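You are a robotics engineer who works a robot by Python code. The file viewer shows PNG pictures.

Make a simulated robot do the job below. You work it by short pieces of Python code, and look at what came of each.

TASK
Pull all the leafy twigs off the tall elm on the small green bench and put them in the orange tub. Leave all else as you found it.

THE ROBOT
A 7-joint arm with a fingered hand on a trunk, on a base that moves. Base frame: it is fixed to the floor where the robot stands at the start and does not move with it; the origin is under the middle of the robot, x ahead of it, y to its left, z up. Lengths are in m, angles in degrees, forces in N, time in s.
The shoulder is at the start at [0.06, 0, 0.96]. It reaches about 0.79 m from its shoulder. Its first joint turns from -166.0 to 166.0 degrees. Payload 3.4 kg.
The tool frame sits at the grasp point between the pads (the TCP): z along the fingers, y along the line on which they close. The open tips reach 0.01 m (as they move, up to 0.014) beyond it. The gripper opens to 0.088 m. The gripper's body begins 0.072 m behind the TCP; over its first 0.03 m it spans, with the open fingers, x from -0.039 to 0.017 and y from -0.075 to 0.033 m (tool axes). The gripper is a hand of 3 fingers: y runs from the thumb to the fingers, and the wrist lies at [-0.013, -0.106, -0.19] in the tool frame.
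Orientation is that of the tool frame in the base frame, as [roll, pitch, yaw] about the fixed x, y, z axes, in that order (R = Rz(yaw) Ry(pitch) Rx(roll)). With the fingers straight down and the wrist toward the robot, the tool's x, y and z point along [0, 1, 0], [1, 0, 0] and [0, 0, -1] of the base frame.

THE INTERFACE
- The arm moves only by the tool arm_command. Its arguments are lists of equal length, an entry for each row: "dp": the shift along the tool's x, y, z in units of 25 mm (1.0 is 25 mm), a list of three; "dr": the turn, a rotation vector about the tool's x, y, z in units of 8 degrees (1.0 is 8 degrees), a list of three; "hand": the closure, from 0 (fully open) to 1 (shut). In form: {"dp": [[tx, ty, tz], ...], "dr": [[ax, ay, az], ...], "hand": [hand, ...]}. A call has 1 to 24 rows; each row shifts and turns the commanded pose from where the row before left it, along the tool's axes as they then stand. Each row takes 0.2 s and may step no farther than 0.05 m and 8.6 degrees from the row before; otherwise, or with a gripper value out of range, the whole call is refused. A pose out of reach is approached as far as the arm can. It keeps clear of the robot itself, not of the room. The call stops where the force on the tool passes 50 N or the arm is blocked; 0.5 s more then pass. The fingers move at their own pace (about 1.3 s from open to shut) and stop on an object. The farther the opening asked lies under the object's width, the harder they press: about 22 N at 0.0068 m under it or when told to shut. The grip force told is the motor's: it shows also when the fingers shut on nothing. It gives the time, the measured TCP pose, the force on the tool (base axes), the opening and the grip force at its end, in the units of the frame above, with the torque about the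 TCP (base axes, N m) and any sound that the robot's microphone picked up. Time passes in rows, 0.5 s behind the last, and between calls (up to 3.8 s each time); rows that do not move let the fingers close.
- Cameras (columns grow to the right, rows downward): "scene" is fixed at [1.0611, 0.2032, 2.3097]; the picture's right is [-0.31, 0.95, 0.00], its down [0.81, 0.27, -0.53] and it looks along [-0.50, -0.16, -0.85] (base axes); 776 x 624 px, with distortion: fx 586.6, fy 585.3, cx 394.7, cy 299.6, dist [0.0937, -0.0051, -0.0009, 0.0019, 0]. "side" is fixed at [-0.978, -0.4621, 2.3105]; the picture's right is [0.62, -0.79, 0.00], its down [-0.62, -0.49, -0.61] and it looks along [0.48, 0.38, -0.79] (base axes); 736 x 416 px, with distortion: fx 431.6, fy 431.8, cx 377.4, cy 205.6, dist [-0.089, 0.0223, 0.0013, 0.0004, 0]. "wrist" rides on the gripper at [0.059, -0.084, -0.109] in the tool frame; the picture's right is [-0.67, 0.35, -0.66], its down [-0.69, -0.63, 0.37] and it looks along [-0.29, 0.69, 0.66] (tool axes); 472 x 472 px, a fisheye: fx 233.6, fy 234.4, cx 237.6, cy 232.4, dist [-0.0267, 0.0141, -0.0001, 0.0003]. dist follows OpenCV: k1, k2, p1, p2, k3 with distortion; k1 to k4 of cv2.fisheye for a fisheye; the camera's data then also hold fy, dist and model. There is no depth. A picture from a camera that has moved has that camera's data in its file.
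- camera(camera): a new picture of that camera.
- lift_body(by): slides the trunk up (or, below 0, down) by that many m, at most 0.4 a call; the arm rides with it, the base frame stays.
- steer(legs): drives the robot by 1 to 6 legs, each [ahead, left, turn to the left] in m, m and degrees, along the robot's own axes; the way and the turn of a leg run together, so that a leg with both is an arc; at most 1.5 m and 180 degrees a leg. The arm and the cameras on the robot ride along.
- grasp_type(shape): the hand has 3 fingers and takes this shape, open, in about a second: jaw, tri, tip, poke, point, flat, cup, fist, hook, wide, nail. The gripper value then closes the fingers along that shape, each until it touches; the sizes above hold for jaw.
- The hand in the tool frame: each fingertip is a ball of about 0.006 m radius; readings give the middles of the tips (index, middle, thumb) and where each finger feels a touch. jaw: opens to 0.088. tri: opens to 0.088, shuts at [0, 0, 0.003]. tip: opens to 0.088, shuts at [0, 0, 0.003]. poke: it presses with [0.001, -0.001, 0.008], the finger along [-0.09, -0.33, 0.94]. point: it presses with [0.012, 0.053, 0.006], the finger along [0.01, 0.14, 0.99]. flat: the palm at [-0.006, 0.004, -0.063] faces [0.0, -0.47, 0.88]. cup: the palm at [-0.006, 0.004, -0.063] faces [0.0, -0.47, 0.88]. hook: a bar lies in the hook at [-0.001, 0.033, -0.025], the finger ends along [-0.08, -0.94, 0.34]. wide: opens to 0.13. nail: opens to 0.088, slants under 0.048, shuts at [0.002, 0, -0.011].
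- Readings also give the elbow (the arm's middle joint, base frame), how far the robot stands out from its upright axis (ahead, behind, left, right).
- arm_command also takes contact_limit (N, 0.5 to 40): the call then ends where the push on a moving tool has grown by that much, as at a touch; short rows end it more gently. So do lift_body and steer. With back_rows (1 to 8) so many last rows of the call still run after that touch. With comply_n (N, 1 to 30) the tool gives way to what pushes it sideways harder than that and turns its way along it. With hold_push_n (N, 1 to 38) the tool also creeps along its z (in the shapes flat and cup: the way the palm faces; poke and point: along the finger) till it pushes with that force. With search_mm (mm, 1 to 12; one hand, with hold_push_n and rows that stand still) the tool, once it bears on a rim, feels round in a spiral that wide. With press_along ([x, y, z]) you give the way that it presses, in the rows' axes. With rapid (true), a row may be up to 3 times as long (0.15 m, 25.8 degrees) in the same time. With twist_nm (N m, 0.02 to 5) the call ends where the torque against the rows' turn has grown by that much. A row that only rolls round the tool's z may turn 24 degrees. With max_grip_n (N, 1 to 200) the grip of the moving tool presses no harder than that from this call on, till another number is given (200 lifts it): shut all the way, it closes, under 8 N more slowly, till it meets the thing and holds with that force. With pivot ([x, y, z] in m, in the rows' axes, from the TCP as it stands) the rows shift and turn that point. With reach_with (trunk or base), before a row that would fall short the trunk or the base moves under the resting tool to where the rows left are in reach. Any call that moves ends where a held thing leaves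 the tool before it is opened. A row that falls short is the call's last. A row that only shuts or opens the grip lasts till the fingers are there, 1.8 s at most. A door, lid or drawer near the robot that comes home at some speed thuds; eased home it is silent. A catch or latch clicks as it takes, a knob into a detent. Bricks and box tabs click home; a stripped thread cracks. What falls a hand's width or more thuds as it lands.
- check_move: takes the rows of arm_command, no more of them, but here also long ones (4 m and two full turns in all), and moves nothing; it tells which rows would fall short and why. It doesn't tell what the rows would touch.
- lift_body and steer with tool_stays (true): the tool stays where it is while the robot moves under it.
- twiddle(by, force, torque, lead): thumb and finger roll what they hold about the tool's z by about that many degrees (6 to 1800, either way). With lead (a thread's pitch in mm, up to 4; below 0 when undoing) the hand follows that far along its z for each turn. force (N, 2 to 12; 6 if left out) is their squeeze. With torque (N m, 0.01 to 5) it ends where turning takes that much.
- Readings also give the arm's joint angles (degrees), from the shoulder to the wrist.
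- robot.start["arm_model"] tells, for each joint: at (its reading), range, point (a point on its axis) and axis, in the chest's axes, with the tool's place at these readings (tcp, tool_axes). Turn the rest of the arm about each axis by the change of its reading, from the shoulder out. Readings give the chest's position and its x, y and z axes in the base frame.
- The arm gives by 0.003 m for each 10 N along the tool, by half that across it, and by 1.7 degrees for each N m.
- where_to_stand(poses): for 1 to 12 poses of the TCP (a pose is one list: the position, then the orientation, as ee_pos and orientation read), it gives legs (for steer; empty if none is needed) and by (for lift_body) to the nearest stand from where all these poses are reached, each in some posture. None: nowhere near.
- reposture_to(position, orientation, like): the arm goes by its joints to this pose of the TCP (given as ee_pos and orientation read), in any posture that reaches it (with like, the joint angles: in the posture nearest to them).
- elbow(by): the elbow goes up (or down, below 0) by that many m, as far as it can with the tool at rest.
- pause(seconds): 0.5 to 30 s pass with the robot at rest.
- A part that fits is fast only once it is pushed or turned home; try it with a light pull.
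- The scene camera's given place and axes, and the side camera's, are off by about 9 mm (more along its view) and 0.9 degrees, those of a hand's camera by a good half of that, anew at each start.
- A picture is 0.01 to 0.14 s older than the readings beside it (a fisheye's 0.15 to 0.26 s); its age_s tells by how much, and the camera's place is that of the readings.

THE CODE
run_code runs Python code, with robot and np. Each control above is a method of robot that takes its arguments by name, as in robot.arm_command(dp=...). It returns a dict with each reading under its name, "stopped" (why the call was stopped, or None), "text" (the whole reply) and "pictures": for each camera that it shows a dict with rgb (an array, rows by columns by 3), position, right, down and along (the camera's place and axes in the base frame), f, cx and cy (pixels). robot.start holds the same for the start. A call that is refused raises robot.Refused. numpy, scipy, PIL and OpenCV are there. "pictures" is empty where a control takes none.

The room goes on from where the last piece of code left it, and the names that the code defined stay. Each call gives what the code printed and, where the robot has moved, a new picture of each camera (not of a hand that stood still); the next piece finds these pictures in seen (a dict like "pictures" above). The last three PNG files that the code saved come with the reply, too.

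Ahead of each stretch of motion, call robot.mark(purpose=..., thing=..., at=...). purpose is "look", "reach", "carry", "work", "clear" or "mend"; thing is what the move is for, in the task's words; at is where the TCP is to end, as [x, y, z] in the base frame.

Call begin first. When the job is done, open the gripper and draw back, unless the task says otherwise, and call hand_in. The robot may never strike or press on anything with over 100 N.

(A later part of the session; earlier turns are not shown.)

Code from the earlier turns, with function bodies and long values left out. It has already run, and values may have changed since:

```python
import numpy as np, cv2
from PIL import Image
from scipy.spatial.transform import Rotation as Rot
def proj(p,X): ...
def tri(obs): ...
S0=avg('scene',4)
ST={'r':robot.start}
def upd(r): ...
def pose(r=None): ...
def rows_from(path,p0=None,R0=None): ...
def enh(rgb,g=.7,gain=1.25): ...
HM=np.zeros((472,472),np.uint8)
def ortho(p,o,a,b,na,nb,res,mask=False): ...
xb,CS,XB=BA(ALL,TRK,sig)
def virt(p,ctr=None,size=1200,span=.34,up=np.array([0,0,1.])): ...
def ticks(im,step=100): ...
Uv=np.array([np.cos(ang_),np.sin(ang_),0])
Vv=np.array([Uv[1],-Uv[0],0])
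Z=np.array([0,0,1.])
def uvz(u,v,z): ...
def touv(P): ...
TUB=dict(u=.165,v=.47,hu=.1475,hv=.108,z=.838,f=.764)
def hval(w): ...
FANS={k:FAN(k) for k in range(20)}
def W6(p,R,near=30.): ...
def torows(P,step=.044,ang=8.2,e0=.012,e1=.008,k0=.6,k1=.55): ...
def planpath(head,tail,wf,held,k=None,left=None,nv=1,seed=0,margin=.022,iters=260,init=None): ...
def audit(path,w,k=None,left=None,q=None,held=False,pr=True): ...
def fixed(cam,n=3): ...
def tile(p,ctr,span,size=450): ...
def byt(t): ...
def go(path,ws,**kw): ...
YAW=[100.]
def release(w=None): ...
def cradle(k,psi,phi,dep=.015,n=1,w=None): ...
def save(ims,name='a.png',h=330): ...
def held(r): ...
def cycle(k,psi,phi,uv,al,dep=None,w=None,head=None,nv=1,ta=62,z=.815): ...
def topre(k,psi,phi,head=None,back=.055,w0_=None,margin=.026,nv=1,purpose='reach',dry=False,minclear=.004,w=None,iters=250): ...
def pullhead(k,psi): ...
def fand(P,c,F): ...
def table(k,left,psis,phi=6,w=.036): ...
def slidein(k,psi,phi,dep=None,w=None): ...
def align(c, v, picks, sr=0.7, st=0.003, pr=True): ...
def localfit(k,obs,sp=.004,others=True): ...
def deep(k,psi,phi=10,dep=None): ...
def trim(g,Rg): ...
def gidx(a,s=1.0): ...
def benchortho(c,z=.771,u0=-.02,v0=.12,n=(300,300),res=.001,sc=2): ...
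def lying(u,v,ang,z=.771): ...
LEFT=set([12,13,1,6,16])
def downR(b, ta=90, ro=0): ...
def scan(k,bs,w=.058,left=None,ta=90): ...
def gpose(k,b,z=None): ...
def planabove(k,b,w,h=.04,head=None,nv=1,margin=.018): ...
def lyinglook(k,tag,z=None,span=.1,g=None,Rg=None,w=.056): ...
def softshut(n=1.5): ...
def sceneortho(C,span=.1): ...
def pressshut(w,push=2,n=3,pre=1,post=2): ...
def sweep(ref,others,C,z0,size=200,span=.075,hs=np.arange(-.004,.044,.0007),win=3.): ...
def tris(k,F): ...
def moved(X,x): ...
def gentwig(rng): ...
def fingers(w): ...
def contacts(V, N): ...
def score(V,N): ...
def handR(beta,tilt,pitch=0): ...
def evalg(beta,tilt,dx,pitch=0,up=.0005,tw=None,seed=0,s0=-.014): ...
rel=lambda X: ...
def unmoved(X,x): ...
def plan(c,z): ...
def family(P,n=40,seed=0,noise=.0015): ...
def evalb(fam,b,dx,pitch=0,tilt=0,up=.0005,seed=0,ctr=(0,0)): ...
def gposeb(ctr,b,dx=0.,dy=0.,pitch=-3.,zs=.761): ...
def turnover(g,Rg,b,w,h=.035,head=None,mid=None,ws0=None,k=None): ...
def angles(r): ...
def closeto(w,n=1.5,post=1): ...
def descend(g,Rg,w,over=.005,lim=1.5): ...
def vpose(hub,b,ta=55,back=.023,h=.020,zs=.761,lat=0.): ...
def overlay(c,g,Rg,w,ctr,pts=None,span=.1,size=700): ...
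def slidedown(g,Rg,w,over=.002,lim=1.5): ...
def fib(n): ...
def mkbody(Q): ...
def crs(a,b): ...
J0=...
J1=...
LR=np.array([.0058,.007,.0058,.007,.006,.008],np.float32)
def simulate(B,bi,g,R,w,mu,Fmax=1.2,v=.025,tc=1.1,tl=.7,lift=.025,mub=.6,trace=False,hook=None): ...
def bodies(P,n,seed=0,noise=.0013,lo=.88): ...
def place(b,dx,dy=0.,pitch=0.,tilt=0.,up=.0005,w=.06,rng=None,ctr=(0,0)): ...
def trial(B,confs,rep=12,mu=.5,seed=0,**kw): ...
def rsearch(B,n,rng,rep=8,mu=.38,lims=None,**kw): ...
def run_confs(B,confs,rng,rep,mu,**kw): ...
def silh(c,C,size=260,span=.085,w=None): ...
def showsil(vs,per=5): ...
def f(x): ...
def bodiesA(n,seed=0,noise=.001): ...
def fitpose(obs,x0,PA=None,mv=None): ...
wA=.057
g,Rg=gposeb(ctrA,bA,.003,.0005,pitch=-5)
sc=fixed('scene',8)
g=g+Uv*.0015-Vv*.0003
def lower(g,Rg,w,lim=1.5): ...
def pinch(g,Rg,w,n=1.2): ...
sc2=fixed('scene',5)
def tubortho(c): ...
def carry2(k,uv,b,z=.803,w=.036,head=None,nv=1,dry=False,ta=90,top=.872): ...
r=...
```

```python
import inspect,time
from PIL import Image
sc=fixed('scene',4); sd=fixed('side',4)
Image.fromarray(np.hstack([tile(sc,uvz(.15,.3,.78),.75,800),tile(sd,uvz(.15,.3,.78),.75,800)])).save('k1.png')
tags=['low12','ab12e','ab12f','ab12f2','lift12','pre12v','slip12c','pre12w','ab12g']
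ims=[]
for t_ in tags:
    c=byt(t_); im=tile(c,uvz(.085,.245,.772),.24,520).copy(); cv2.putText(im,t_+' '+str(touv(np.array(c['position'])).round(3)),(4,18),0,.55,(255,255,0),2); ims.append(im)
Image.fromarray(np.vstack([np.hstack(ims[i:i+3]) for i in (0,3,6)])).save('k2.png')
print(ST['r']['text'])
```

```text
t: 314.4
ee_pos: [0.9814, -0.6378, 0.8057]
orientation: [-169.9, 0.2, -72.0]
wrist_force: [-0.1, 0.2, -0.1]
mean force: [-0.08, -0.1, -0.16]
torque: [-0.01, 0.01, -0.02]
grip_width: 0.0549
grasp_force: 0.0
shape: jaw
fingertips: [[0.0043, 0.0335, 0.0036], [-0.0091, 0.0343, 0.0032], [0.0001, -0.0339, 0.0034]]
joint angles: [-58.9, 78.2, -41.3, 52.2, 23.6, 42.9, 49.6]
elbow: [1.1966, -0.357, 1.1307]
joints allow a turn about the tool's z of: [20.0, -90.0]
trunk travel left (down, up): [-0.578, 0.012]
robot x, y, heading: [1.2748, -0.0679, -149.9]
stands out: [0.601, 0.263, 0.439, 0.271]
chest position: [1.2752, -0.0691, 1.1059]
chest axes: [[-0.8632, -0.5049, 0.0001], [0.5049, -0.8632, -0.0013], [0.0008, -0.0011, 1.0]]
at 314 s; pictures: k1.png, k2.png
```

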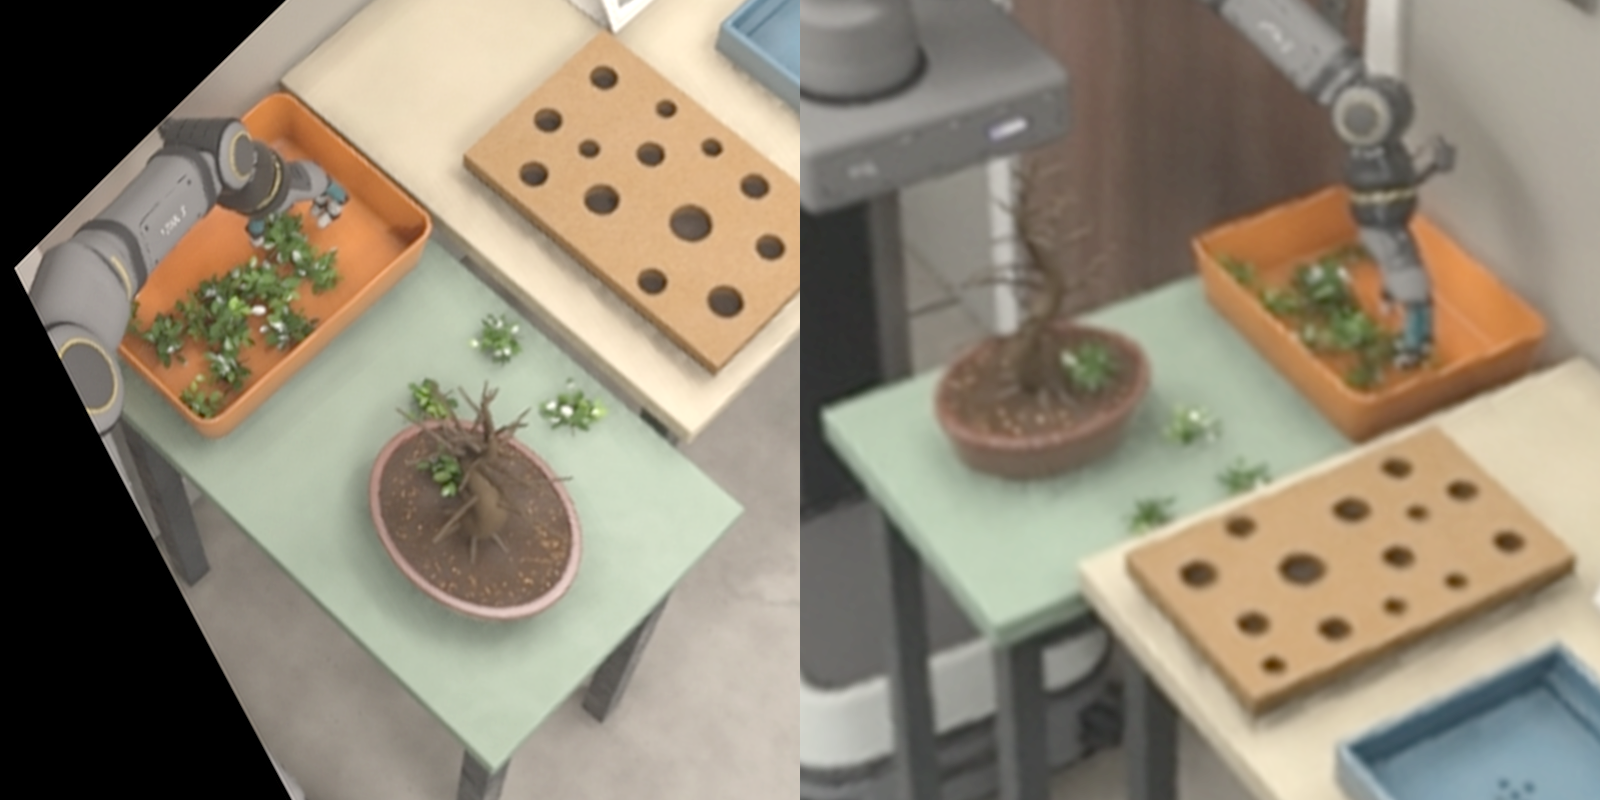

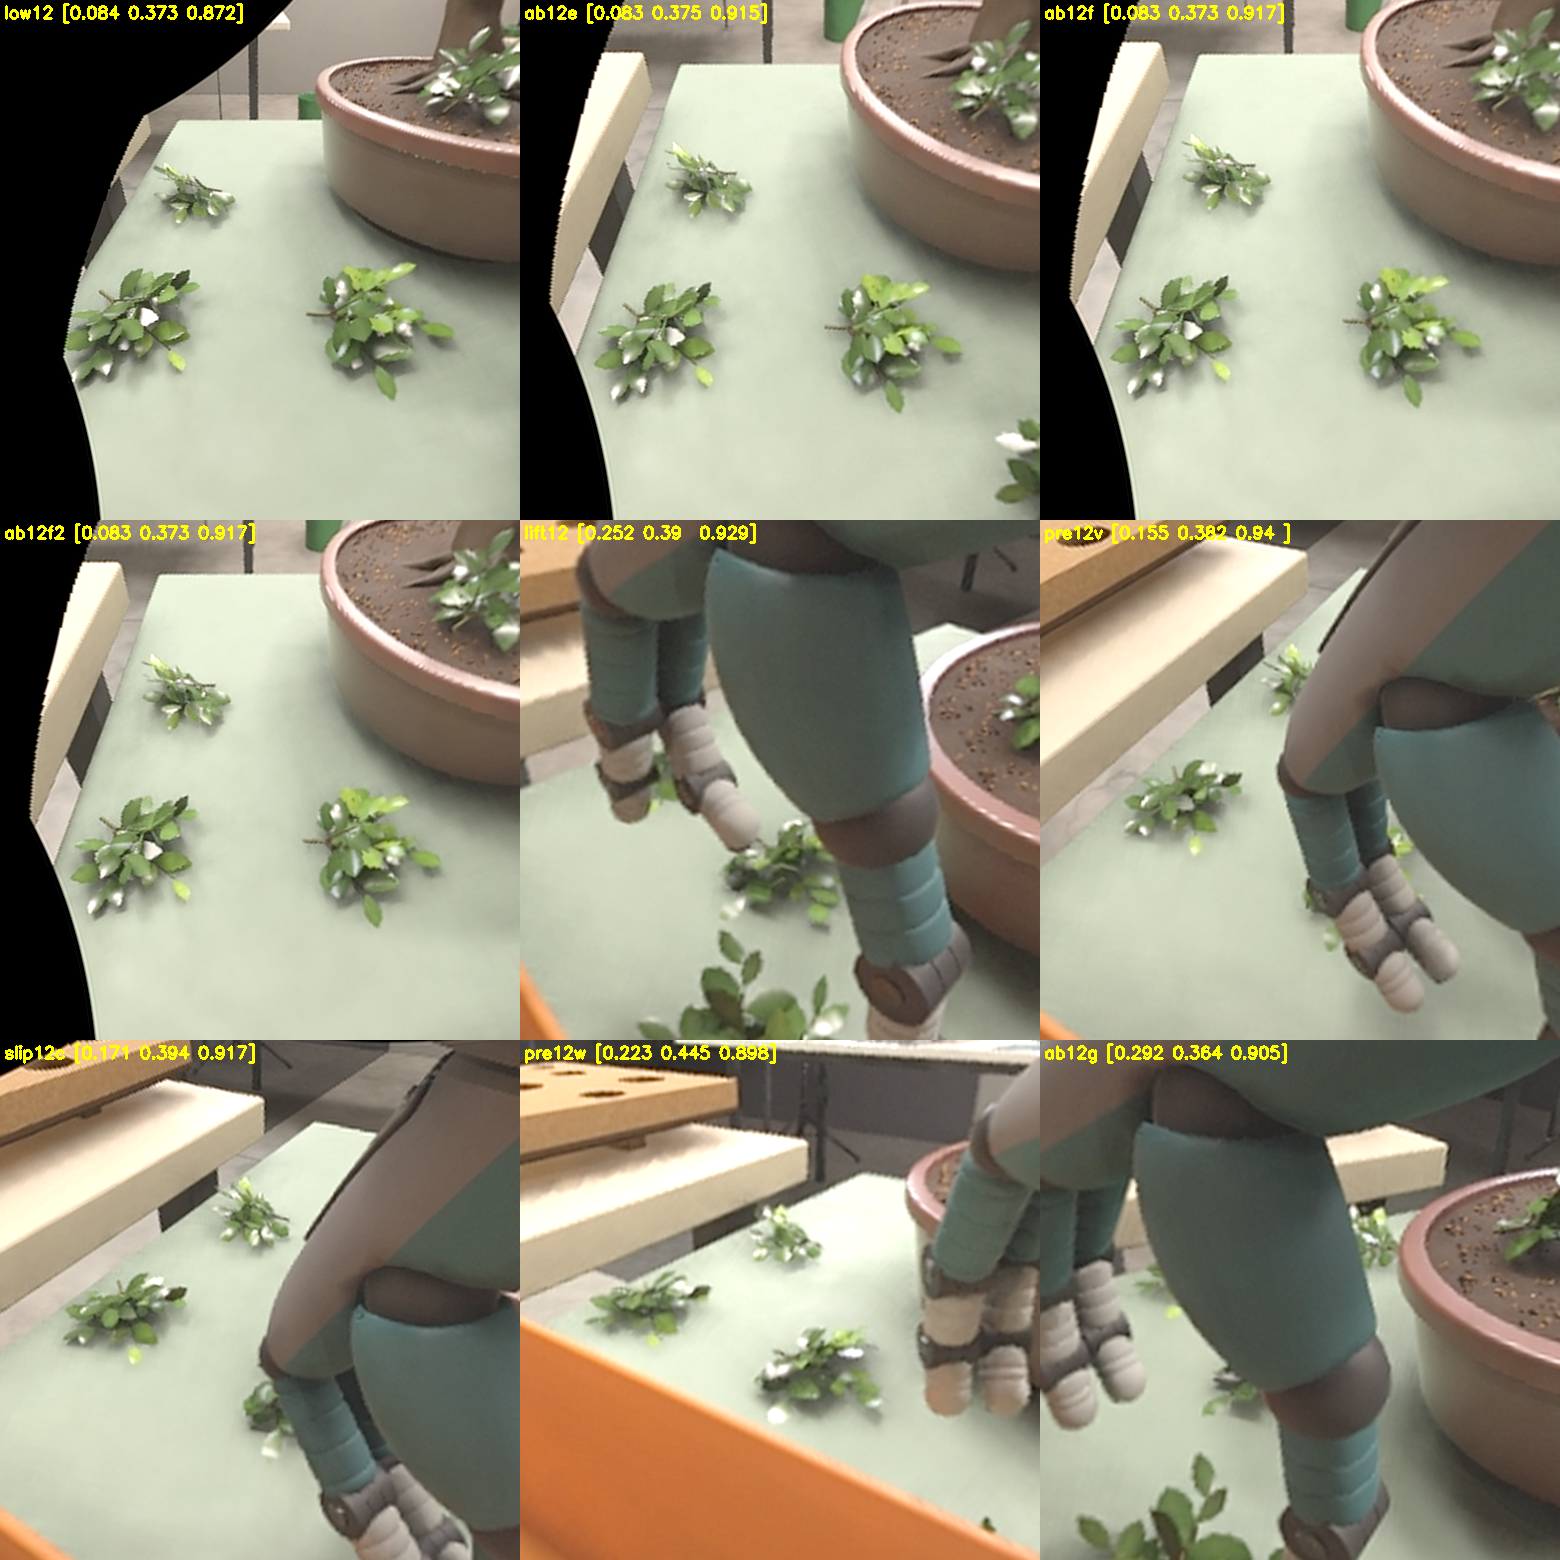

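```python
Bc=uvz(.126,.288,.775)
def panel(tags,ctr,span=.085,size=600,cols=3,name='k1.png'):
    ims=[];vs={}
    for t_ in tags:
        c=byt(t_) if isinstance(t_,str) else t_; t_=c.get('tag'); v=virt(c,ctr,size,span); vs[t_]=v; im=ticks(enh(v['rgb'],.62,1.35),50); cv2.putText(im,t_+' '+str(touv(np.array(c['position'])).round(2)),(4,size-8),0,.55,(255,255,0),2); ims.append(im)
    while len(ims)%cols: ims.append(np.zeros_like(ims[0]))
    Image.fromarray(np.vstack([np.hstack(ims[i:i+cols]) for i in range(0,len(ims),cols)])).save(name); return vs
VB=panel(['low12','ab12f','lift12','pre12w','pre11','pre14'],Bc,name='k3.png')
# which stored views see B/C/D well
for c in CS[-42:]:
    o=np.array(c['position']); s=''
    for nm,P in (('B',Bc),('C',uvz(.036,.277,.772)),('D',uvz(.043,.177,.772)),('P',uvz(.19,.204,.838))):
        u=proj(c,P)[0]; ok=0<=u[0]<472 and 0<=u[1]<472 and HM[int(u[1]),int(u[0])]>0
        s+=' %s:%s'%(nm,'%.2f'%np.linalg.norm(P-o) if ok else '----')
    print(c.get('tag'),touv(o).round(2),s)
```

```text
at6 [0.19 0.31 1.04]  B:0.27 C:0.31 D:---- P:0.23
after6 [0.19 0.31 1.04]  B:0.27 C:0.31 D:---- P:0.23
pre1 [0.2  0.39 1.04]  B:---- C:---- D:---- P:0.28
at1 [0.21 0.33 1.03]  B:0.27 C:---- D:---- P:0.23
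shut1 [0.21 0.33 1.03]  B:0.27 C:---- D:---- P:0.23
after1 [0.21 0.33 1.03]  B:0.27 C:---- D:---- P:0.23
pre4 [0.28 0.4  1.05]  B:---- C:---- D:---- P:0.30
at4 [0.27 0.34 1.03]  B:---- C:---- D:---- P:0.25
pre9 [0.25 0.38 1.11]  B:0.36 C:---- D:---- P:0.32
pre13 [0.33 0.28 1.16]  B:---- C:---- D:0.49 P:0.36
after13 [0.3  0.23 1.13]  B:---- C:---- D:---- P:0.31
pre14 [0.16 0.31 1.18]  B:0.41 C:0.43 D:0.45 P:0.36
pre8 [0.38 0.29 1.1 ]  B:---- C:---- D:---- P:----
pre11 [0.16 0.3  1.1 ]  B:0.33 C:0.35 D:0.37 P:0.28
pre18 [0.24 0.04 1.23]  B:0.53 C:0.56 D:0.52 P:0.43
pre15 [0.3  0.24 1.21]  B:---- C:0.51 D:---- P:----
pre10 [ 0.22 -0.01  1.11]  B:0.45 C:0.48 D:0.42 P:0.34
pre2 [ 0.26 -0.01  1.01]  B:0.40 C:0.43 D:0.37 P:0.28
pre17 [0.15 0.06 1.24]  B:0.52 C:0.53 D:0.49 P:0.43
pre3 [ 0.06 -0.02  1.06]  B:0.42 C:0.41 D:0.35 P:0.34
pre0 [ 0.15 -0.12  1.02]  B:0.47 C:0.48 D:0.40 P:0.37
after0 [ 0.14 -0.06  1.  ]  B:0.42 C:0.42 D:0.35 P:0.32
pre5 [ 0.17 -0.08  1.06]  B:0.47 C:0.49 D:0.41 P:0.37
pre7 [ 0.13 -0.07  1.1 ]  B:0.48 C:0.49 D:0.42 P:0.38
rel7 [0.17 0.54 0.96]  B:---- C:---- D:---- P:----
ab12 [0.2  0.41 0.92]  B:---- C:---- D:---- P:0.22
slip12 [0.2  0.42 0.89]  B:---- C:---- D:---- P:0.22
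ab12b [0.2  0.42 0.9 ]  B:---- C:---- D:---- P:0.22
hold12 [0.2  0.41 0.88]  B:---- C:0.24 D:---- P:----
ab12c [0.21 0.41 0.9 ]  B:---- C:0.25 D:---- P:0.22
ab12d [0.25 0.39 0.89]  B:---- C:---- D:---- P:0.21
at12n [0.25 0.39 0.87]  B:---- C:---- D:---- P:0.20
lift12 [0.25 0.39 0.93]  B:---- C:---- D:---- P:0.22
ab12e [0.08 0.37 0.92]  B:0.17 C:0.18 D:0.25 P:0.22
low12 [0.08 0.37 0.87]  B:0.14 C:0.15 D:0.22 P:0.20
ab12f [0.08 0.37 0.92]  B:0.17 C:0.18 D:0.25 P:0.22
ab12f2 [0.08 0.37 0.92]  B:0.17 C:0.18 D:0.25 P:0.22
ab12g [0.29 0.36 0.9 ]  B:---- C:---- D:---- P:0.20
slip12b [0.29 0.38 0.88]  B:---- C:---- D:---- P:0.21
pre12v [0.15 0.38 0.94]  B:---- C:0.23 D:0.29 P:0.21
slip12c [0.17 0.39 0.92]  B:---- C:0.23 D:0.29 P:----
pre12w [0.22 0.44 0.9 ]  B:0.22 C:0.28 D:0.35 P:----
at 314 s; pictures: k3.png
```

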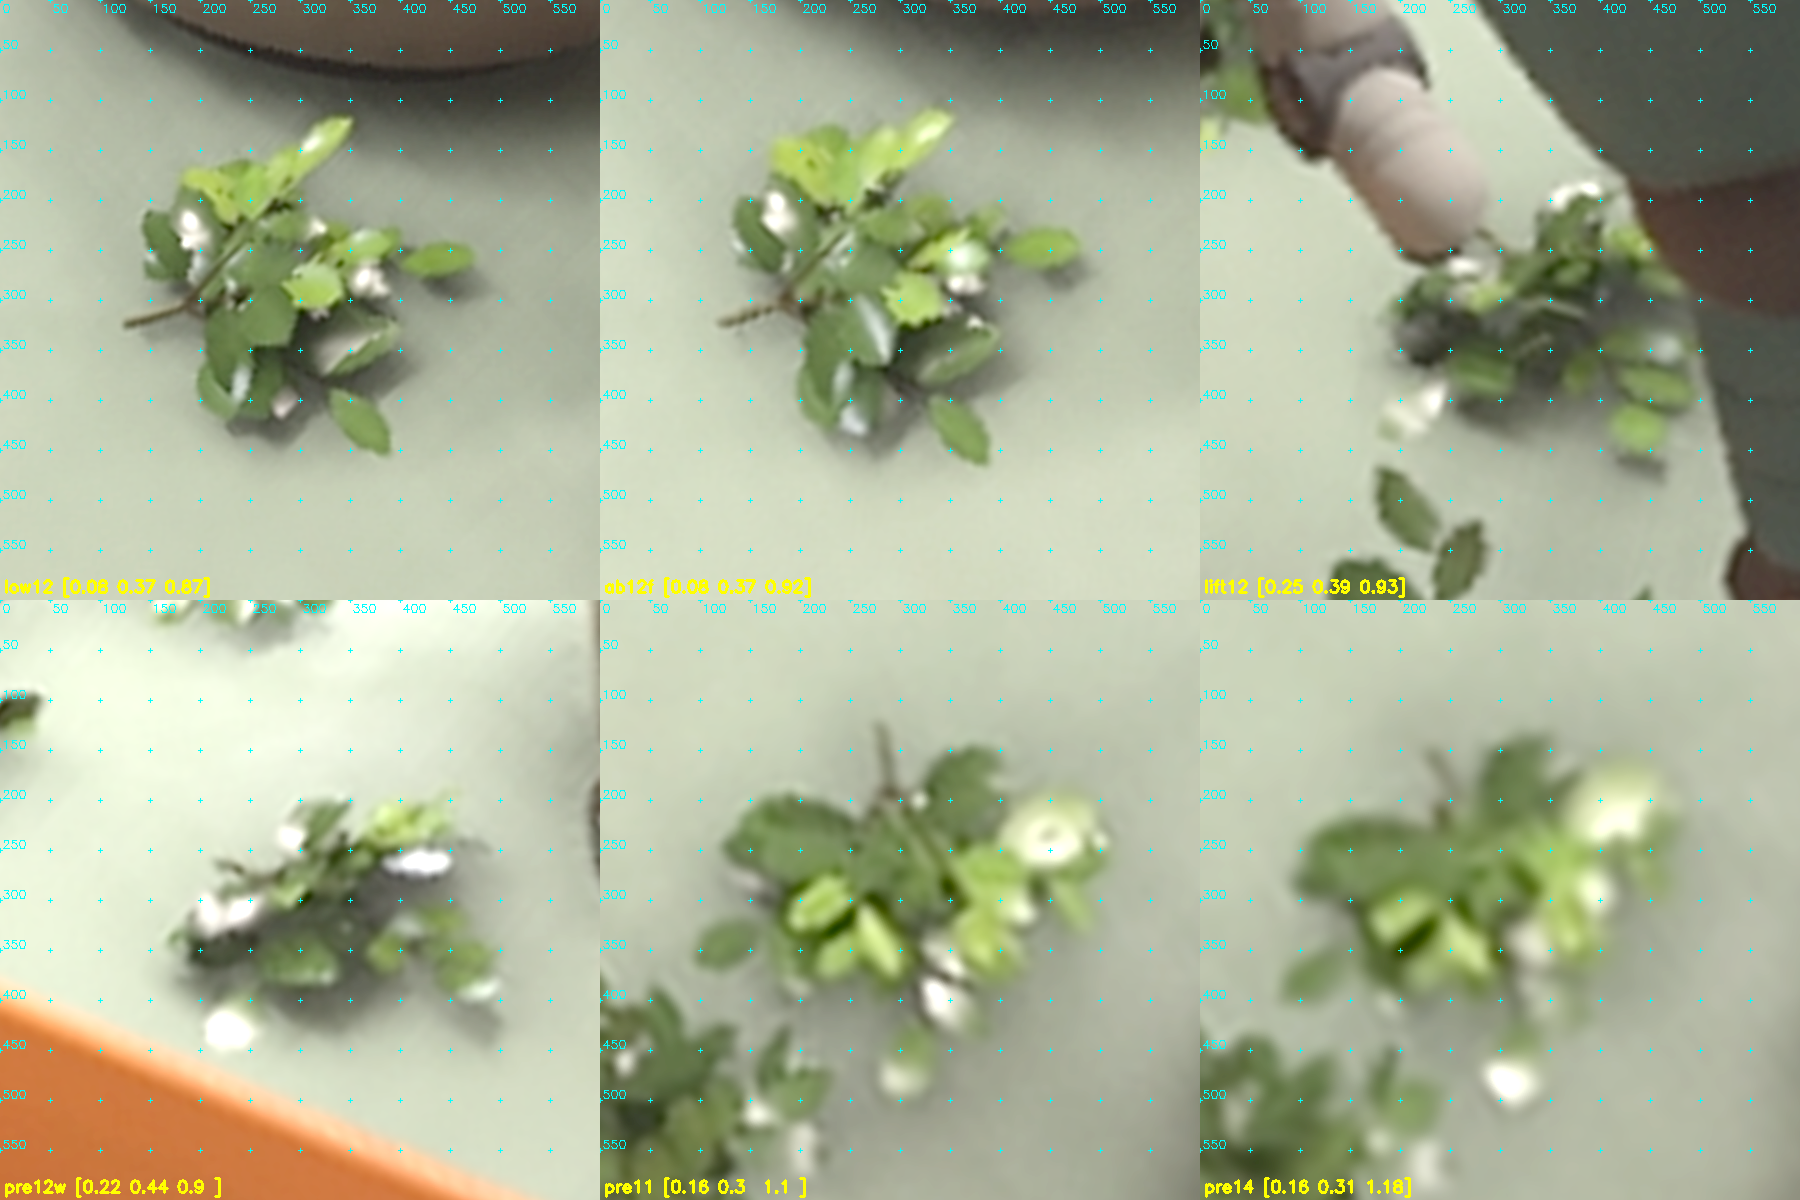

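```python
pb={'stalk':((124,324),(120,324)),'hub':((188,305),(183,303)),'low1':((473,258),(479,245)),'low2':((388,454),(388,464)),'uptip':((352,119),(353,114)),
'lightL':((184,174),(174,141)),'darkL':((146,213),(136,200)),'lowdark':((198,380),(199,380)),'bot':((245,433),(255,437)),'mid':((343,290),(343,300)),'curl':((398,325),(395,330)),'midup':((398,232),(372,232)),'top':((245,160),(240,125))}
PBw={}
for n_,(a,b) in pb.items():
    X,e=tri([(VB['low12'],np.array(a,float)),(VB['ab12f'],np.array(b,float))]); PBw[n_]=X; print(n_,((touv(X)-[.126,.288,.761])*1000).round(1),e)
def panelp(tags,ctr,pts,span=.085,size=600,cols=3,name='k1.png'):
    ims=[];vs={}
    for t_ in tags:
        c=byt(t_) if isinstance(t_,str) else t_; t_=c.get('tag'); v=virt(c,ctr,size,span); vs[t_]=v; im=ticks(enh(v['rgb'],.62,1.35),50); cv2.putText(im,t_+' '+str(touv(np.array(c['position'])).round(2)),(4,size-8),0,.55,(255,255,0),2)
        for n_,X in pts.items():
            u=proj(v,X)[0]; cv2.circle(im,(int(u[0]),int(u[1])),3,(255,0,0),-1); cv2.putText(im,str(n_),(int(u[0])+4,int(u[1])-3),0,.42,(255,0,255),1,cv2.LINE_AA)
        ims.append(im)
    while len(ims)%cols: ims.append(np.zeros_like(ims[0]))
    Image.fromarray(np.vstack([np.hstack(ims[i:i+cols]) for i in range(0,len(ims),cols)])).save(name); return vs
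_=panelp(['low12','ab12f','lift12','pre12w','pre11','pre14','pre3','after0','pre7'],Bc,PBw,name='k4.png')
```

```text
stalk [-23.5 -10.   10.4] [array([-2.1,  0.4]), array([ 2.1, -0.5])]
hub [-14.2  -8.6  11.4] [array([-2.2,  0.3]), array([ 2.2, -0.4])]
low1 [28.8  1.5 11.5] [array([1.6, 0.2]), array([-1.6, -0.2])]
low2 [-0.6 26.8 11.2] [array([1.2, 0.1]), array([-1.2, -0.1])]
uptip [ 15.4 -14.4  30.9] [array([0.4, 0. ]), array([-0.4, -0. ])]
lightL [ -3.  -38.4  10.4] [array([-0.6,  0.1]), array([ 0.6, -0.1])]
darkL [-13.8 -26.2  15.2] [array([-1.9,  0.3]), array([ 1.9, -0.4])]
lowdark [-16.8   1.5   6.9] [array([-0.5,  0.1]), array([ 0.5, -0.1])]
bot [-14.3  13.6   7.8] [array([ 3.5, -0.5]), array([-3.4,  0.6])]
mid [ 3.3  6.4 20.3] [array([0.1, 0. ]), array([-0.1, -0. ])]
curl [ 9.2 11.2 15.3] [array([-1.1, -0.1]), array([1.1, 0.1])]
midup [12.5  1.1 23.2] [array([-13. ,  -2.3]), array([13. ,  2.4])]
top [  7.2 -35.5  11.9] [array([ 0.3, -0. ]), array([-0.3,  0. ])]
at 314 s; pictures: k4.png
```

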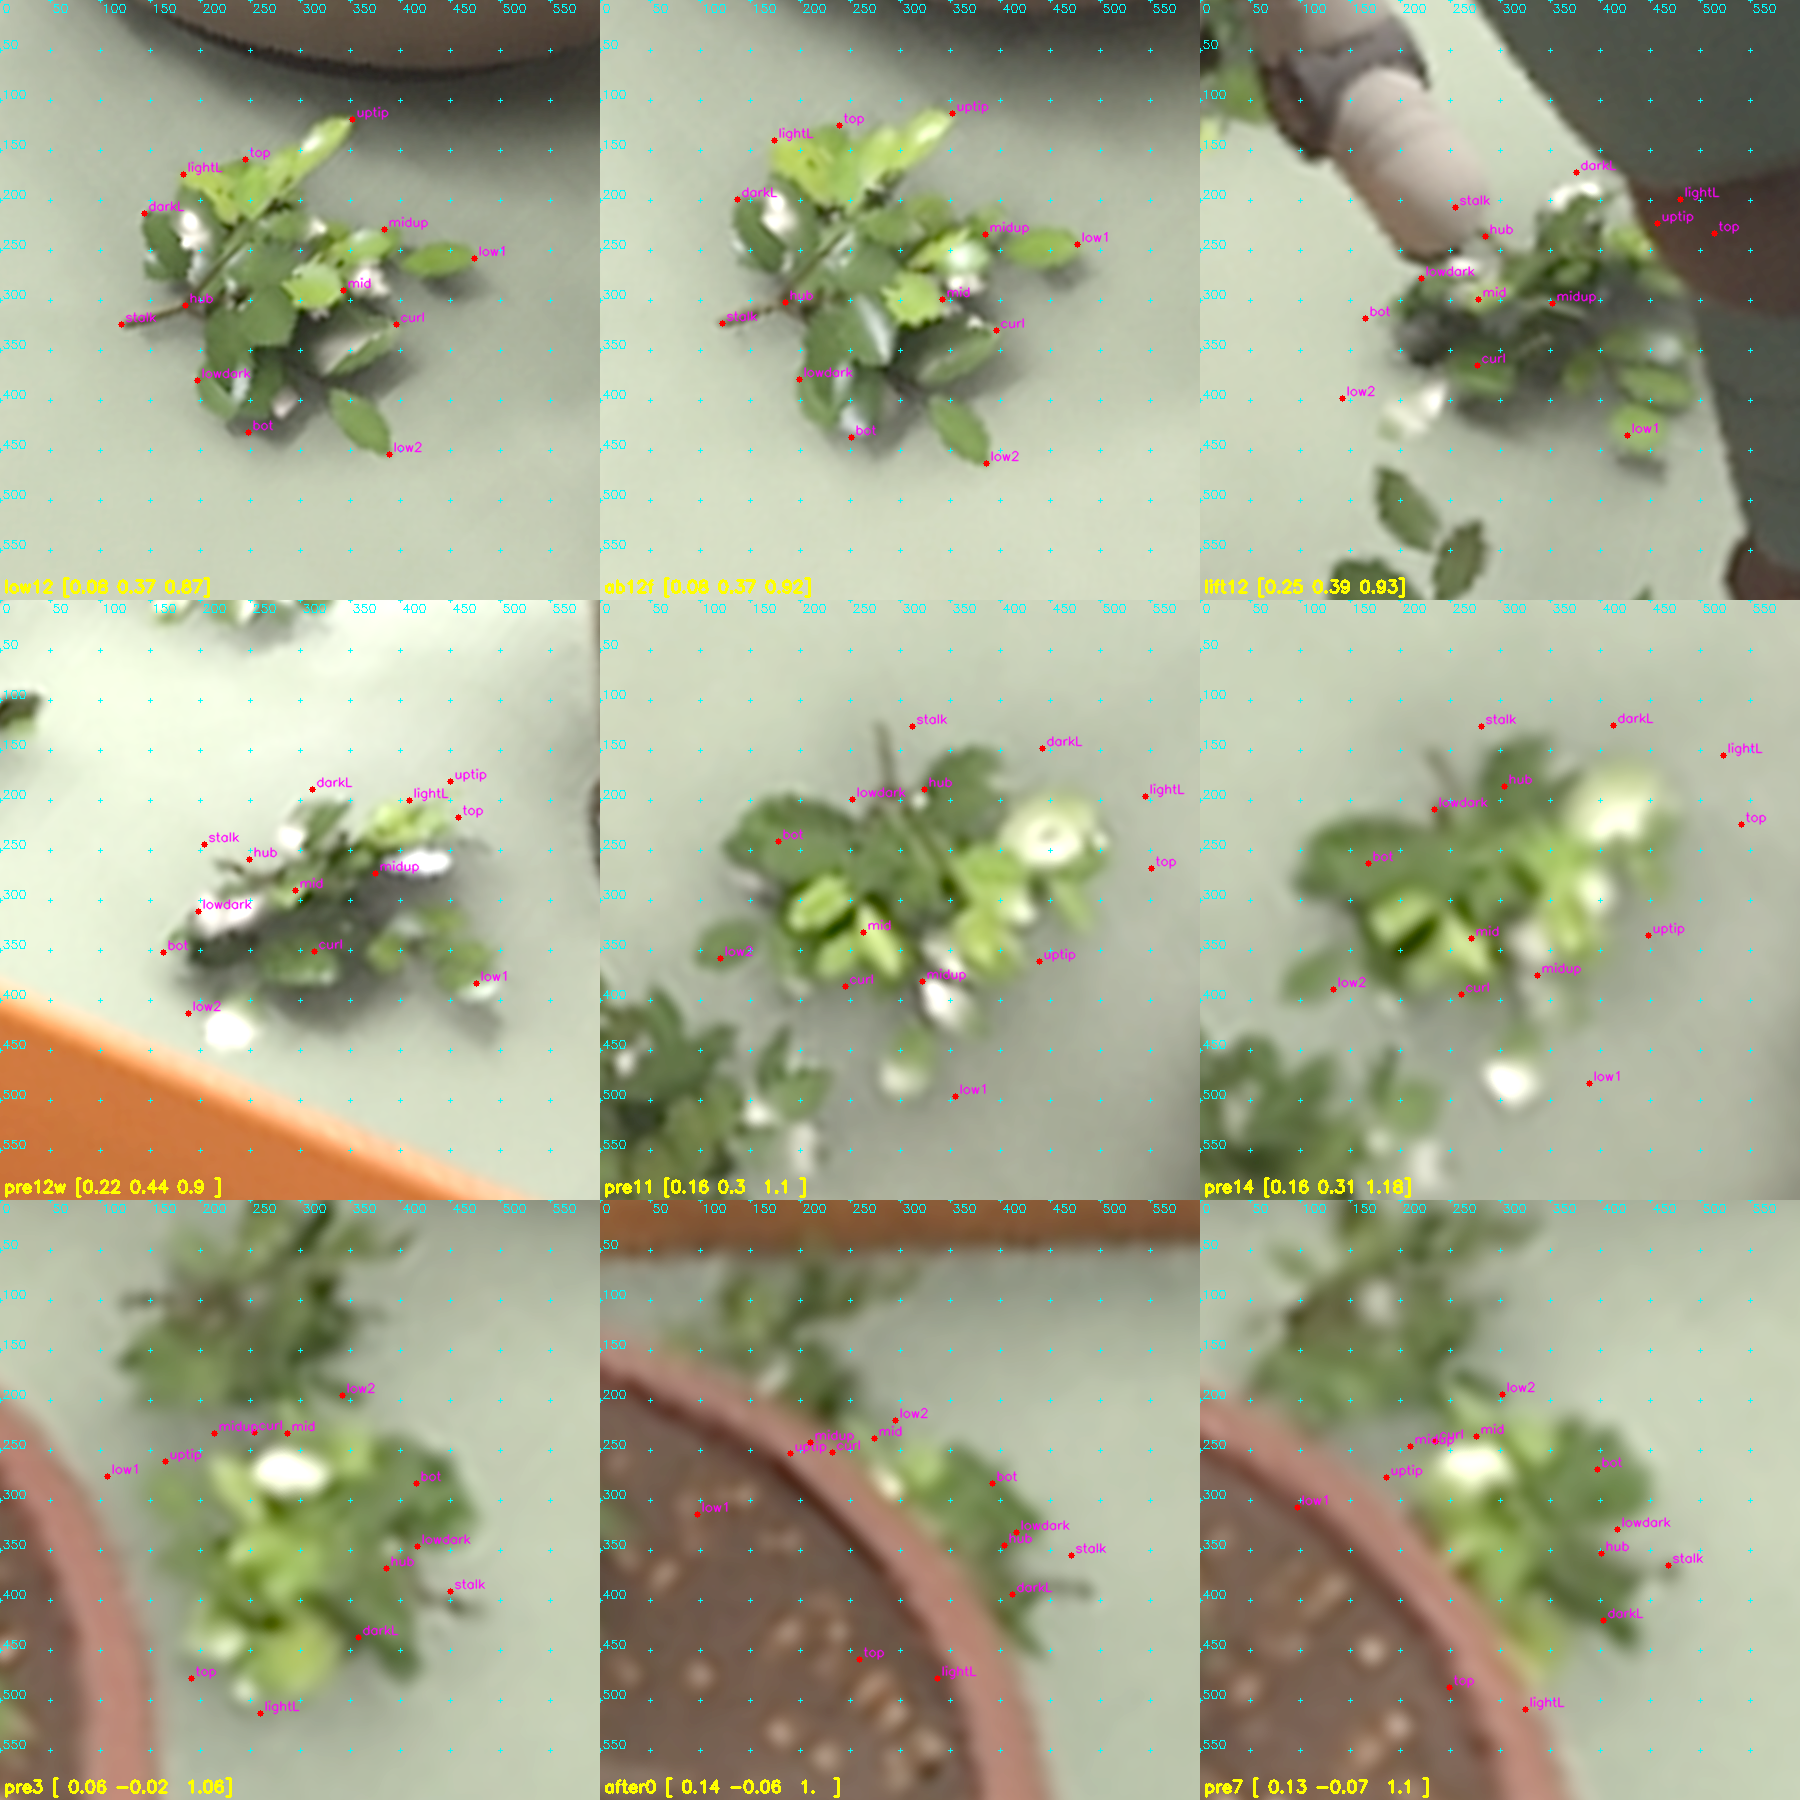

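```python
from scipy.optimize import least_squares
def bundle(V,obs,X0,sig):
    names=list(obs); views=list(V); 
    def f(x):
        X=x[:3*len(names)].reshape(-1,3); o=x[3*len(names):].reshape(-1,2); r=[]
        for i,n_ in enumerate(names):
            for t_,uv in obs[n_].items(): r+=list((proj(V[t_],X[i])[0]+o[views.index(t_)]*1e3-uv[:2])/(uv[2] if len(uv)>2 else 6))
        for j,t_ in enumerate(views): r+=list(o[j]*1e3/sig.get(t_,25))
        return np.array(r)
    x0=np.r_[np.array([X0[n_] if isinstance(X0,dict) else X0 for n_ in names]).ravel(),np.zeros(2*len(views))]
    s=least_squares(f,x0,loss='soft_l1',x_scale=.001); X=s.x[:3*len(names)].reshape(-1,3); o=s.x[3*len(names):].reshape(-1,2)*1e3
    return dict(zip(names,X)),dict(zip(views,o)),s
ob={n_:{'low12':np.array(a,float),'ab12f':np.array(b,float)} for n_,(a,b) in pb.items() if n_ not in('midup',)}
add={'pre11':dict(stalk=(279,124),hub=(288,192),low1=(303,497),low2=(97,365),darkL=(395,152),lightL=(492,205,12),lowdark=(190,195,12),bot=(124,258),uptip=(400,382,12),top=(505,250,15),mid=(245,290,20)),
'pre14':dict(stalk=(228,152),hub=(250,222),low1=(308,505),low2=(83,398),darkL=(345,138),lightL=(460,172,12),bot=(95,275),uptip=(375,365,15),lowdark=(160,215,15)),
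'pre12w':dict(stalk=(214,262),hub=(258,275),low1=(497,392),low2=(215,445),uptip=(490,245,15),darkL=(345,203),lightL=(415,203,12),bot=(172,338),curl=(332,375)),
'lift12':dict(low2=(181,437),low1=(450,455),darkL=(385,185,10),bot=(188,315),curl=(310,385,10))}
for t_,d in add.items():
    for n_,uv in d.items(): ob[n_][t_]=np.array(uv,float)
PBw,offB,s=bundle(VB,ob,PBw,{'low12':8,'ab12f':8})
for n_,X in PBw.items(): print(n_,((touv(X)-[.126,.288,.761])*1000).round(1),{t_:(proj(VB[t_],X)[0]+offB[t_]-uv[:2]).round().astype(int).tolist() for t_,uv in ob[n_].items()})
print({k:v.round() for k,v in offB.items()})
```

```text
stalk [-23.  -10.9   8.5] {'low12': [-2, 2], 'ab12f': [1, -1], 'pre11': [-2, 5], 'pre14': [-3, -10], 'pre12w': [10, -1]}
hub [-13.4  -9.   10.1] {'low12': [-1, 1], 'ab12f': [3, -1], 'pre11': [-1, 1], 'pre14': [-4, -18], 'pre12w': [10, 1]}
low1 [29.1  2.8 12.1] {'low12': [5, 0], 'ab12f': [1, 1], 'pre11': [3, 3], 'pre14': [11, -2], 'pre12w': [-9, 2], 'lift12': [-2, -3]}
low2 [ 0.7 25.4  7. ] {'low12': [-1, 4], 'ab12f': [-3, 0], 'pre11': [-4, 0], 'pre14': [1, 10], 'pre12w': [2, 0], 'lift12': [3, -4]}
uptip [ 17.  -15.2  29. ] {'low12': [4, 3], 'ab12f': [3, 1], 'pre11': [5, -12], 'pre14': [19, -8], 'pre12w': [-15, -42]}
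lightL [ -2.9 -37.1  11.2] {'low12': [0, -2], 'ab12f': [1, 1], 'pre11': [3, -7], 'pre14': [-8, 1], 'pre12w': [4, 5]}
darkL [-13.5 -25.5  15.2] {'low12': [-2, 0], 'ab12f': [2, 1], 'pre11': [1, -2], 'pre14': [2, 5], 'pre12w': [-20, -3], 'lift12': [14, 3]}
lowdark [-17.1   3.7   9.4] {'low12': [-1, -2], 'ab12f': [0, 2], 'pre11': [5, 3], 'pre14': [-4, 10]}
bot [-14.3  15.1  11.4] {'low12': [4, -11], 'ab12f': [-3, -4], 'pre11': [2, -18], 'pre14': [0, 4], 'pre12w': [-3, 7], 'lift12': [-7, 3]}
mid [ 4.4  5.2 18. ] {'low12': [-1, 1], 'ab12f': [-1, -2], 'pre11': [-12, 47]}
curl [10.1 10.9 13.7] {'low12': [-1, 2], 'ab12f': [1, 1], 'pre12w': [2, -4], 'lift12': [-1, 5]}
top [  7.2 -34.7  12.2] {'low12': [-1, -1], 'ab12f': [-2, 1], 'pre11': [-1, 19]}
{'low12': array([-3., -2.]), 'ab12f': array([-4., -1.]), 'lift12': array([25., 13.]), 'pre12w': array([13.,  9.]), 'pre11': array([-42.,  -2.]), 'pre14': array([-64.,  13.])}
at 314 s; pictures: none, as the robot has not moved
```

```python
PB=np.array([(-23,-11,8),(-13,-9,11),(29,3,10),(1,25,7),(17,-17,27),(-3,-36,13),(-13.5,-25.5,15),(-17,4,9),(-14,15,11),(4,5,21),(10,11,13),(7,-34,14),(15,2,22),(18,-8,0),(-8,8,0),(-6,-16,0),(6,12,1),(2,-24,22)])*1e-3
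cB=np.array([.002,-.005,0]); PBc=PB-cB; ctrB=np.array([.126,.288])+cB[:2]
t0=time.time(); BB=bodies(PBc,10,1); print(time.time()-t0)
rng=np.random.default_rng(0)
bs=list(range(-30,171,15)); dxs=[-.008,-.003,.002,.007,.012]
confs=[dict(b=b,dx=dx,dy=0.,pitch=-5.,tilt=0.,w=.066) for b in bs for dx in dxs]
res=run_confs(BB,confs,rng,10,.4,tc=1.5).reshape(len(bs),-1); print(time.time()-t0)
for b,r_ in zip(bs,res): print(b,r_)
FANS[13]=lying(*ctrB,200,.775)
scan(13,range(-30,171,15),.064)
```

```text
2.151261568069458
15.253944873809814
-30 [0.  0.1 0.5 0.5 0.3]
-15 [0.  0.2 0.4 0.4 0.3]
0 [0.1 0.2 0.2 0.3 0. ]
15 [0.  0.1 0.  0.1 0. ]
30 [0.2 0.3 0.3 0.2 0. ]
45 [0.4 0.3 0.1 0.2 0. ]
60 [0.2 0.2 0.1 0.  0. ]
75 [0.  0.5 0.3 0.  0. ]
90 [0.  0.1 0.  0.  0. ]
105 [0.  0.  0.1 0.3 0. ]
120 [0.1 0.1 0.6 0.3 0. ]
135 [0.3 0.6 0.9 0.2 0. ]
150 [0.8 1.  0.9 0.6 0.1]
165 [0.7 0.7 0.7 0.2 0. ]
13 b -30 wood/leaf [-41.  20.] side 8 ik None None
13 b -15 wood/leaf [-43.  19.] side 14 ik None None
13 b 0 wood/leaf [-21.  18.] side 17 ik None None
13 b 15 wood/leaf [-1. 18.] side 21 ik None None
13 b 30 wood/leaf [11. 20.] side 21 ik (49, [-54.0, 63.0, -34.0, 98.0, -26.0, 8.0, 93.0]) 43
13 b 45 wood/leaf [22. 27.] side 21 ik (55, [-48.0, 63.0, -26.0, 92.0, -33.0, 24.0, 109.0]) 50
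13 b 60 wood/leaf [26. 36.] side 17 ik (54, [-42.0, 64.0, -19.0, 83.0, -32.0, 39.0, 117.0]) 58
13 b 75 wood/leaf [24. 33.] side 6 ik (49, [-38.0, 68.0, -15.0, 74.0, -28.0, 52.0, 123.0]) 52
13 b 90 wood/leaf [19. 24.] side -3 ik (43, [-35.0, 73.0, -13.0, 62.0, -22.0, 65.0, 129.0]) 45
13 b 105 wood/leaf [15. 19.] side -8 ik (36, [-32.0, 80.0, -13.0, 48.0, -15.0, 77.0, 136.0]) 35
13 b 120 wood/leaf [13. 20.] side -7 ik (23, [-28.0, 90.0, -14.0, 29.0, -8.0, 92.0, 144.0]) 23
13 b 135 wood/leaf [16. 19.] side -7 ik None None
13 b 150 wood/leaf [15. 22.] side -5 ik None None
13 b 165 wood/leaf [15. 26.] side 1 ik None None
at 314 s; pictures: none, as the robot has not moved
```

```python
print(J0,J1,LR)
rng=np.random.default_rng(1)
def tracecf(B,cf,n=6,mu=.4,tc=1.5):
    G=[];Rr=[]
    for i in range(n): g_,R_=place(rng=rng,**cf); G.append(g_);Rr.append(R_)
    ok,ang,out=simulate(B,np.arange(n)%len(B),G,Rr,np.full(n,cf['w']),mu,tc=tc,trace=True)
    for i in range(n):
        print('ok',ok[i],'ang %.0f'%ang[i])
        R0=handR(-cf['b'],0,0)
        for t_,x,s,fn,M in out[4::3]:
            print('   t%.1f'%t_,'cm',(((x[i]-G[i])@R0)*1000).round().astype(int),'w',(s[i]*44).round().astype(int),'fn',fn[i].round(1),'rot',np.degrees(Rot.from_matrix(M[i].astype(float)).as_rotvec()@R0).round().astype(int))
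tracecf(BB,dict(b=45,dx=-.005,dy=0.,pitch=-5.,tilt=0.,w=.066),5)
```

```text
[[[ 0.005   0.006   0.0035]
  [ 0.005   0.019  -0.008 ]
  [ 0.007   0.034  -0.028 ]]

 [[-0.009   0.006   0.0035]
  [-0.009   0.019  -0.008 ]
  [-0.014   0.034  -0.028 ]]

 [[ 0.     -0.006   0.0025]
  [ 0.     -0.014  -0.016 ]
  [ 0.003  -0.013  -0.04  ]]] [[[ 0.005  0.05   0.003]
  [ 0.005  0.054 -0.012]
  [ 0.007  0.052 -0.037]]

 [[-0.009  0.05   0.003]
  [-0.009  0.054 -0.012]
  [-0.014  0.052 -0.037]]

 [[ 0.    -0.05   0.002]
  [ 0.    -0.045 -0.02 ]
  [ 0.003 -0.032 -0.042]]] [0.0058 0.007  0.0058 0.007  0.006  0.008 ]
ok True ang 9
   t0.4 cm [5 1 2] w [26 26] fn [0. 0. 0. 0. 0. 0.] rot [2 0 0]
   t0.7 cm [ 5 -1  2] w [22 22] fn [0.6 0.  0.6 0.  1.2 0. ] rot [2 1 1]
   t1.0 cm [ 5 -1  2] w [22 22] fn [0.6 0.  0.6 0.  1.2 0. ] rot [2 1 1]
   t1.3 cm [ 5 -1  2] w [22 22] fn [0.6 0.  0.6 0.  1.2 0. ] rot [2 1 1]
   t1.6 cm [ 5 -1 -4] w [22 22] fn [0.6 0.  0.6 0.  1.2 0. ] rot [2 0 1]
   t1.9 cm [  5  -1 -22] w [22 22] fn [0.6 0.  0.6 0.  1.2 0. ] rot [2 0 1]
ok False ang 0
   t0.4 cm [5 0 1] w [26 26] fn [0. 0. 0. 0. 0. 0.] rot [2 1 3]
   t0.7 cm [ 4  0 -1] w [21 21] fn [0.8 0.  0.2 0.  1.  0. ] rot [-4 -6  8]
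   t1.0 cm [ 8  3 -4] w [14 14] fn [0.  0.  0.  0.  0.1 0. ] rot [-38  13  -5]
   t1.3 cm [19  3 -7] w [7 7] fn [0. 0. 0. 0. 0. 0.] rot [-41   8 -36]
   t1.6 cm [29 11  1] w [0 0] fn [0. 0. 0. 0. 0. 0.] rot [  3   0 -22]
   t1.9 cm [29 11  1] w [0 0] fn [0. 0. 0. 0. 0. 0.] rot [  3   0 -22]
ok True ang 9
   t0.4 cm [4 1 3] w [26 26] fn [0. 0. 0. 0. 0. 0.] rot [0 0 0]
   t0.7 cm [ 4 -1  3] w [21 20] fn [0.5 0.  0.6 0.  1.2 0. ] rot [0 1 1]
   t1.0 cm [ 4 -1  3] w [20 20] fn [0.5 0.  0.6 0.  1.2 0. ] rot [0 1 1]
   t1.3 cm [ 4 -1  3] w [20 20] fn [0.5 0.  0.6 0.  1.2 0. ] rot [0 1 1]
   t1.6 cm [ 4 -1 -3] w [20 20] fn [0.4 0.  0.7 0.  1.2 0. ] rot [-1  5  1]
   t1.9 cm [  4  -1 -22] w [20 20] fn [0.3 0.  0.8 0.  1.2 0. ] rot [-1  7  1]
ok False ang 0
   t0.4 cm [ 4 -1  3] w [26 26] fn [0. 0. 0. 0. 0. 0.] rot [-2  5  0]
   t0.7 cm [4 0 1] w [18 18] fn [0.  0.  0.  0.  0.1 0. ] rot [-14   9  -2]
   t1.0 cm [ 9  1 -4] w [11 11] fn [0. 0. 0. 0. 0. 0.] rot [-37   6 -22]
   t1.3 cm [ 16   2 -11] w [4 4] fn [0.1 0.  0.  0.  0.1 0. ] rot [-50  -9 -33]
   t1.6 cm [29 11 -5] w [0 0] fn [0. 0. 0. 0. 0. 0.] rot [ -3 -37 -41]
   t1.9 cm [25 10  3] w [0 0] fn [0. 0. 0. 0. 0. 0.] rot [  0   6 -27]
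ok False ang 0
   t0.4 cm [3 0 3] w [26 26] fn [0. 0. 0. 0. 0. 0.] rot [0 0 0]
   t0.7 cm [ 4 -1  3] w [21 21] fn [0.5 0.  0.6 0.  1.1 0. ] rot [0 0 1]
   t1.0 cm [ 3 -1  3] w [20 20] fn [0.4 0.  0.7 0.  1.1 0. ] rot [-2  2  1]
   t1.3 cm [ 3 -1  3] w [20 20] fn [0.4 0.  0.8 0.  1.1 0. ] rot [-3  3  1]
   t1.6 cm [ 4 -2  1] w [19 19] fn [0.  0.  0.3 0.  0.3 0. ] rot [-12   2   3]
   t1.9 cm [5 1 3] w [12 12] fn [0. 0. 0. 0. 0. 0.] rot [1 2 7]
at 314 s; pictures: none, as the robot has not moved
```

```python
def bodies2(top,bot,n,seed=0,noise=.0013,bn=.004,lo=.92,zs=.0015):
    rng=np.random.default_rng(seed); out=[]
    for i in range(n):
        T=top+rng.normal(size=top.shape)*noise; T[:,:2]*=rng.uniform(lo,1.); T[:,2]=np.maximum(T[:,2]+rng.normal()*zs,0); Bt=bot+np.c_[rng.normal(size=(len(bot),2))*bn,np.zeros(len(bot))]
        out.append(mkbody(np.vstack([T,Bt])*[1,-1,1]))
    return out
mB=PBc[:,2]>.002
BB=bodies2(PBc[mB],PBc[~mB]*[1,1,0],16,2)
rng=np.random.default_rng(3); t0=time.time()
def rs(B,n,L,rep=6,mu=.42,w=.068):
    confs=[{**{k:float(rng.uniform(*v)) for k,v in L.items()},'w':w} for _ in range(n)]; return confs,run_confs(B,confs,rng,rep,mu,tc=1.6)
cf,rsB=rs(BB,700,dict(b=(20,135),dx=(-.010,.010),dy=(-.003,.003),pitch=(-14,14),tilt=(-35,35),up=(0.0005,.007)))
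print(time.time()-t0,rsB.mean())
def showtop(cf,rs_,n=20):
    for i in np.argsort(-rs_)[:n]: print('%.2f'%rs_[i],{k:(round(v*1000,1) if k in('dx','dy','up','w') else round(v)) for k,v in cf[i].items()})
showtop(cf,rsB,30)
```

```text
89.12261390686035 0.12142857142857143
1.00 {'b': 134, 'dx': -0.1, 'dy': -2.1, 'pitch': -10, 'tilt': -34, 'up': 1.5, 'w': 68.0}
0.83 {'b': 114, 'dx': 6.5, 'dy': 1.3, 'pitch': 0, 'tilt': -18, 'up': 2.3, 'w': 68.0}
0.83 {'b': 96, 'dx': 1.0, 'dy': -2.9, 'pitch': 3, 'tilt': -28, 'up': 0.8, 'w': 68.0}
0.83 {'b': 126, 'dx': 1.2, 'dy': 0.3, 'pitch': -5, 'tilt': 6, 'up': 3.5, 'w': 68.0}
0.67 {'b': 21, 'dx': -1.4, 'dy': -1.3, 'pitch': 1, 'tilt': -7, 'up': 1.1, 'w': 68.0}
0.67 {'b': 62, 'dx': -6.1, 'dy': -1.4, 'pitch': 12, 'tilt': -1, 'up': 1.4, 'w': 68.0}
0.67 {'b': 52, 'dx': -4.3, 'dy': -2.0, 'pitch': -2, 'tilt': -31, 'up': 0.7, 'w': 68.0}
0.67 {'b': 132, 'dx': -3.8, 'dy': -0.7, 'pitch': -11, 'tilt': -18, 'up': 2.8, 'w': 68.0}
0.67 {'b': 110, 'dx': -0.9, 'dy': 0.4, 'pitch': -7, 'tilt': 4, 'up': 2.9, 'w': 68.0}
0.67 {'b': 80, 'dx': -1.1, 'dy': 2.4, 'pitch': 12, 'tilt': -20, 'up': 1.3, 'w': 68.0}
0.67 {'b': 118, 'dx': 6.8, 'dy': -1.4, 'pitch': -9, 'tilt': 14, 'up': 3.7, 'w': 68.0}
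0.67 {'b': 128, 'dx': 3.0, 'dy': 2.8, 'pitch': -1, 'tilt': 2, 'up': 1.0, 'w': 68.0}
0.67 {'b': 121, 'dx': -0.5, 'dy': -1.5, 'pitch': -6, 'tilt': -5, 'up': 2.5, 'w': 68.0}
0.67 {'b': 127, 'dx': 1.8, 'dy': 3.0, 'pitch': -6, 'tilt': -1, 'up': 4.9, 'w': 68.0}
0.67 {'b': 115, 'dx': 4.7, 'dy': -0.1, 'pitch': -12, 'tilt': 3, 'up': 2.4, 'w': 68.0}
0.67 {'b': 40, 'dx': -4.2, 'dy': 0.0, 'pitch': -4, 'tilt': -20, 'up': 1.1, 'w': 68.0}
0.67 {'b': 69, 'dx': -2.8, 'dy': -2.8, 'pitch': 3, 'tilt': 0, 'up': 4.1, 'w': 68.0}
0.67 {'b': 85, 'dx': 0.2, 'dy': 0.9, 'pitch': 4, 'tilt': -13, 'up': 0.6, 'w': 68.0}
0.67 {'b': 134, 'dx': -8.0, 'dy': 2.1, 'pitch': -3, 'tilt': -17, 'up': 3.3, 'w': 68.0}
0.67 {'b': 27, 'dx': 5.3, 'dy': -0.5, 'pitch': -8, 'tilt': -11, 'up': 1.2, 'w': 68.0}
0.67 {'b': 125, 'dx': 4.7, 'dy': -2.7, 'pitch': -8, 'tilt': -21, 'up': 1.2, 'w': 68.0}
0.67 {'b': 55, 'dx': -3.9, 'dy': -0.5, 'pitch': -2, 'tilt': 24, 'up': 2.5, 'w': 68.0}
0.67 {'b': 79, 'dx': -3.3, 'dy': -0.4, 'pitch': 12, 'tilt': -22, 'up': 1.5, 'w': 68.0}
0.50 {'b': 119, 'dx': 6.9, 'dy': 2.5, 'pitch': -11, 'tilt': -13, 'up': 1.7, 'w': 68.0}
0.50 {'b': 112, 'dx': 4.8, 'dy': -0.2, 'pitch': -4, 'tilt': 11, 'up': 6.4, 'w': 68.0}
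0.50 {'b': 58, 'dx': -9.0, 'dy': -2.1, 'pitch': -2, 'tilt': -21, 'up': 1.7, 'w': 68.0}
0.50 {'b': 95, 'dx': 4.5, 'dy': -2.6, 'pitch': 9, 'tilt': 1, 'up': 3.8, 'w': 68.0}
0.50 {'b': 111, 'dx': 2.6, 'dy': 2.9, 'pitch': 6, 'tilt': -26, 'up': 4.0, 'w': 68.0}
0.50 {'b': 115, 'dx': 1.7, 'dy': 0.0, 'pitch': -2, 'tilt': 10, 'up': 1.8, 'w': 68.0}
0.50 {'b': 109, 'dx': -0.1, 'dy': -2.6, 'pitch': -11, 'tilt': -14, 'up': 1.4, 'w': 68.0}
at 314 s; pictures: none, as the robot has not moved
```

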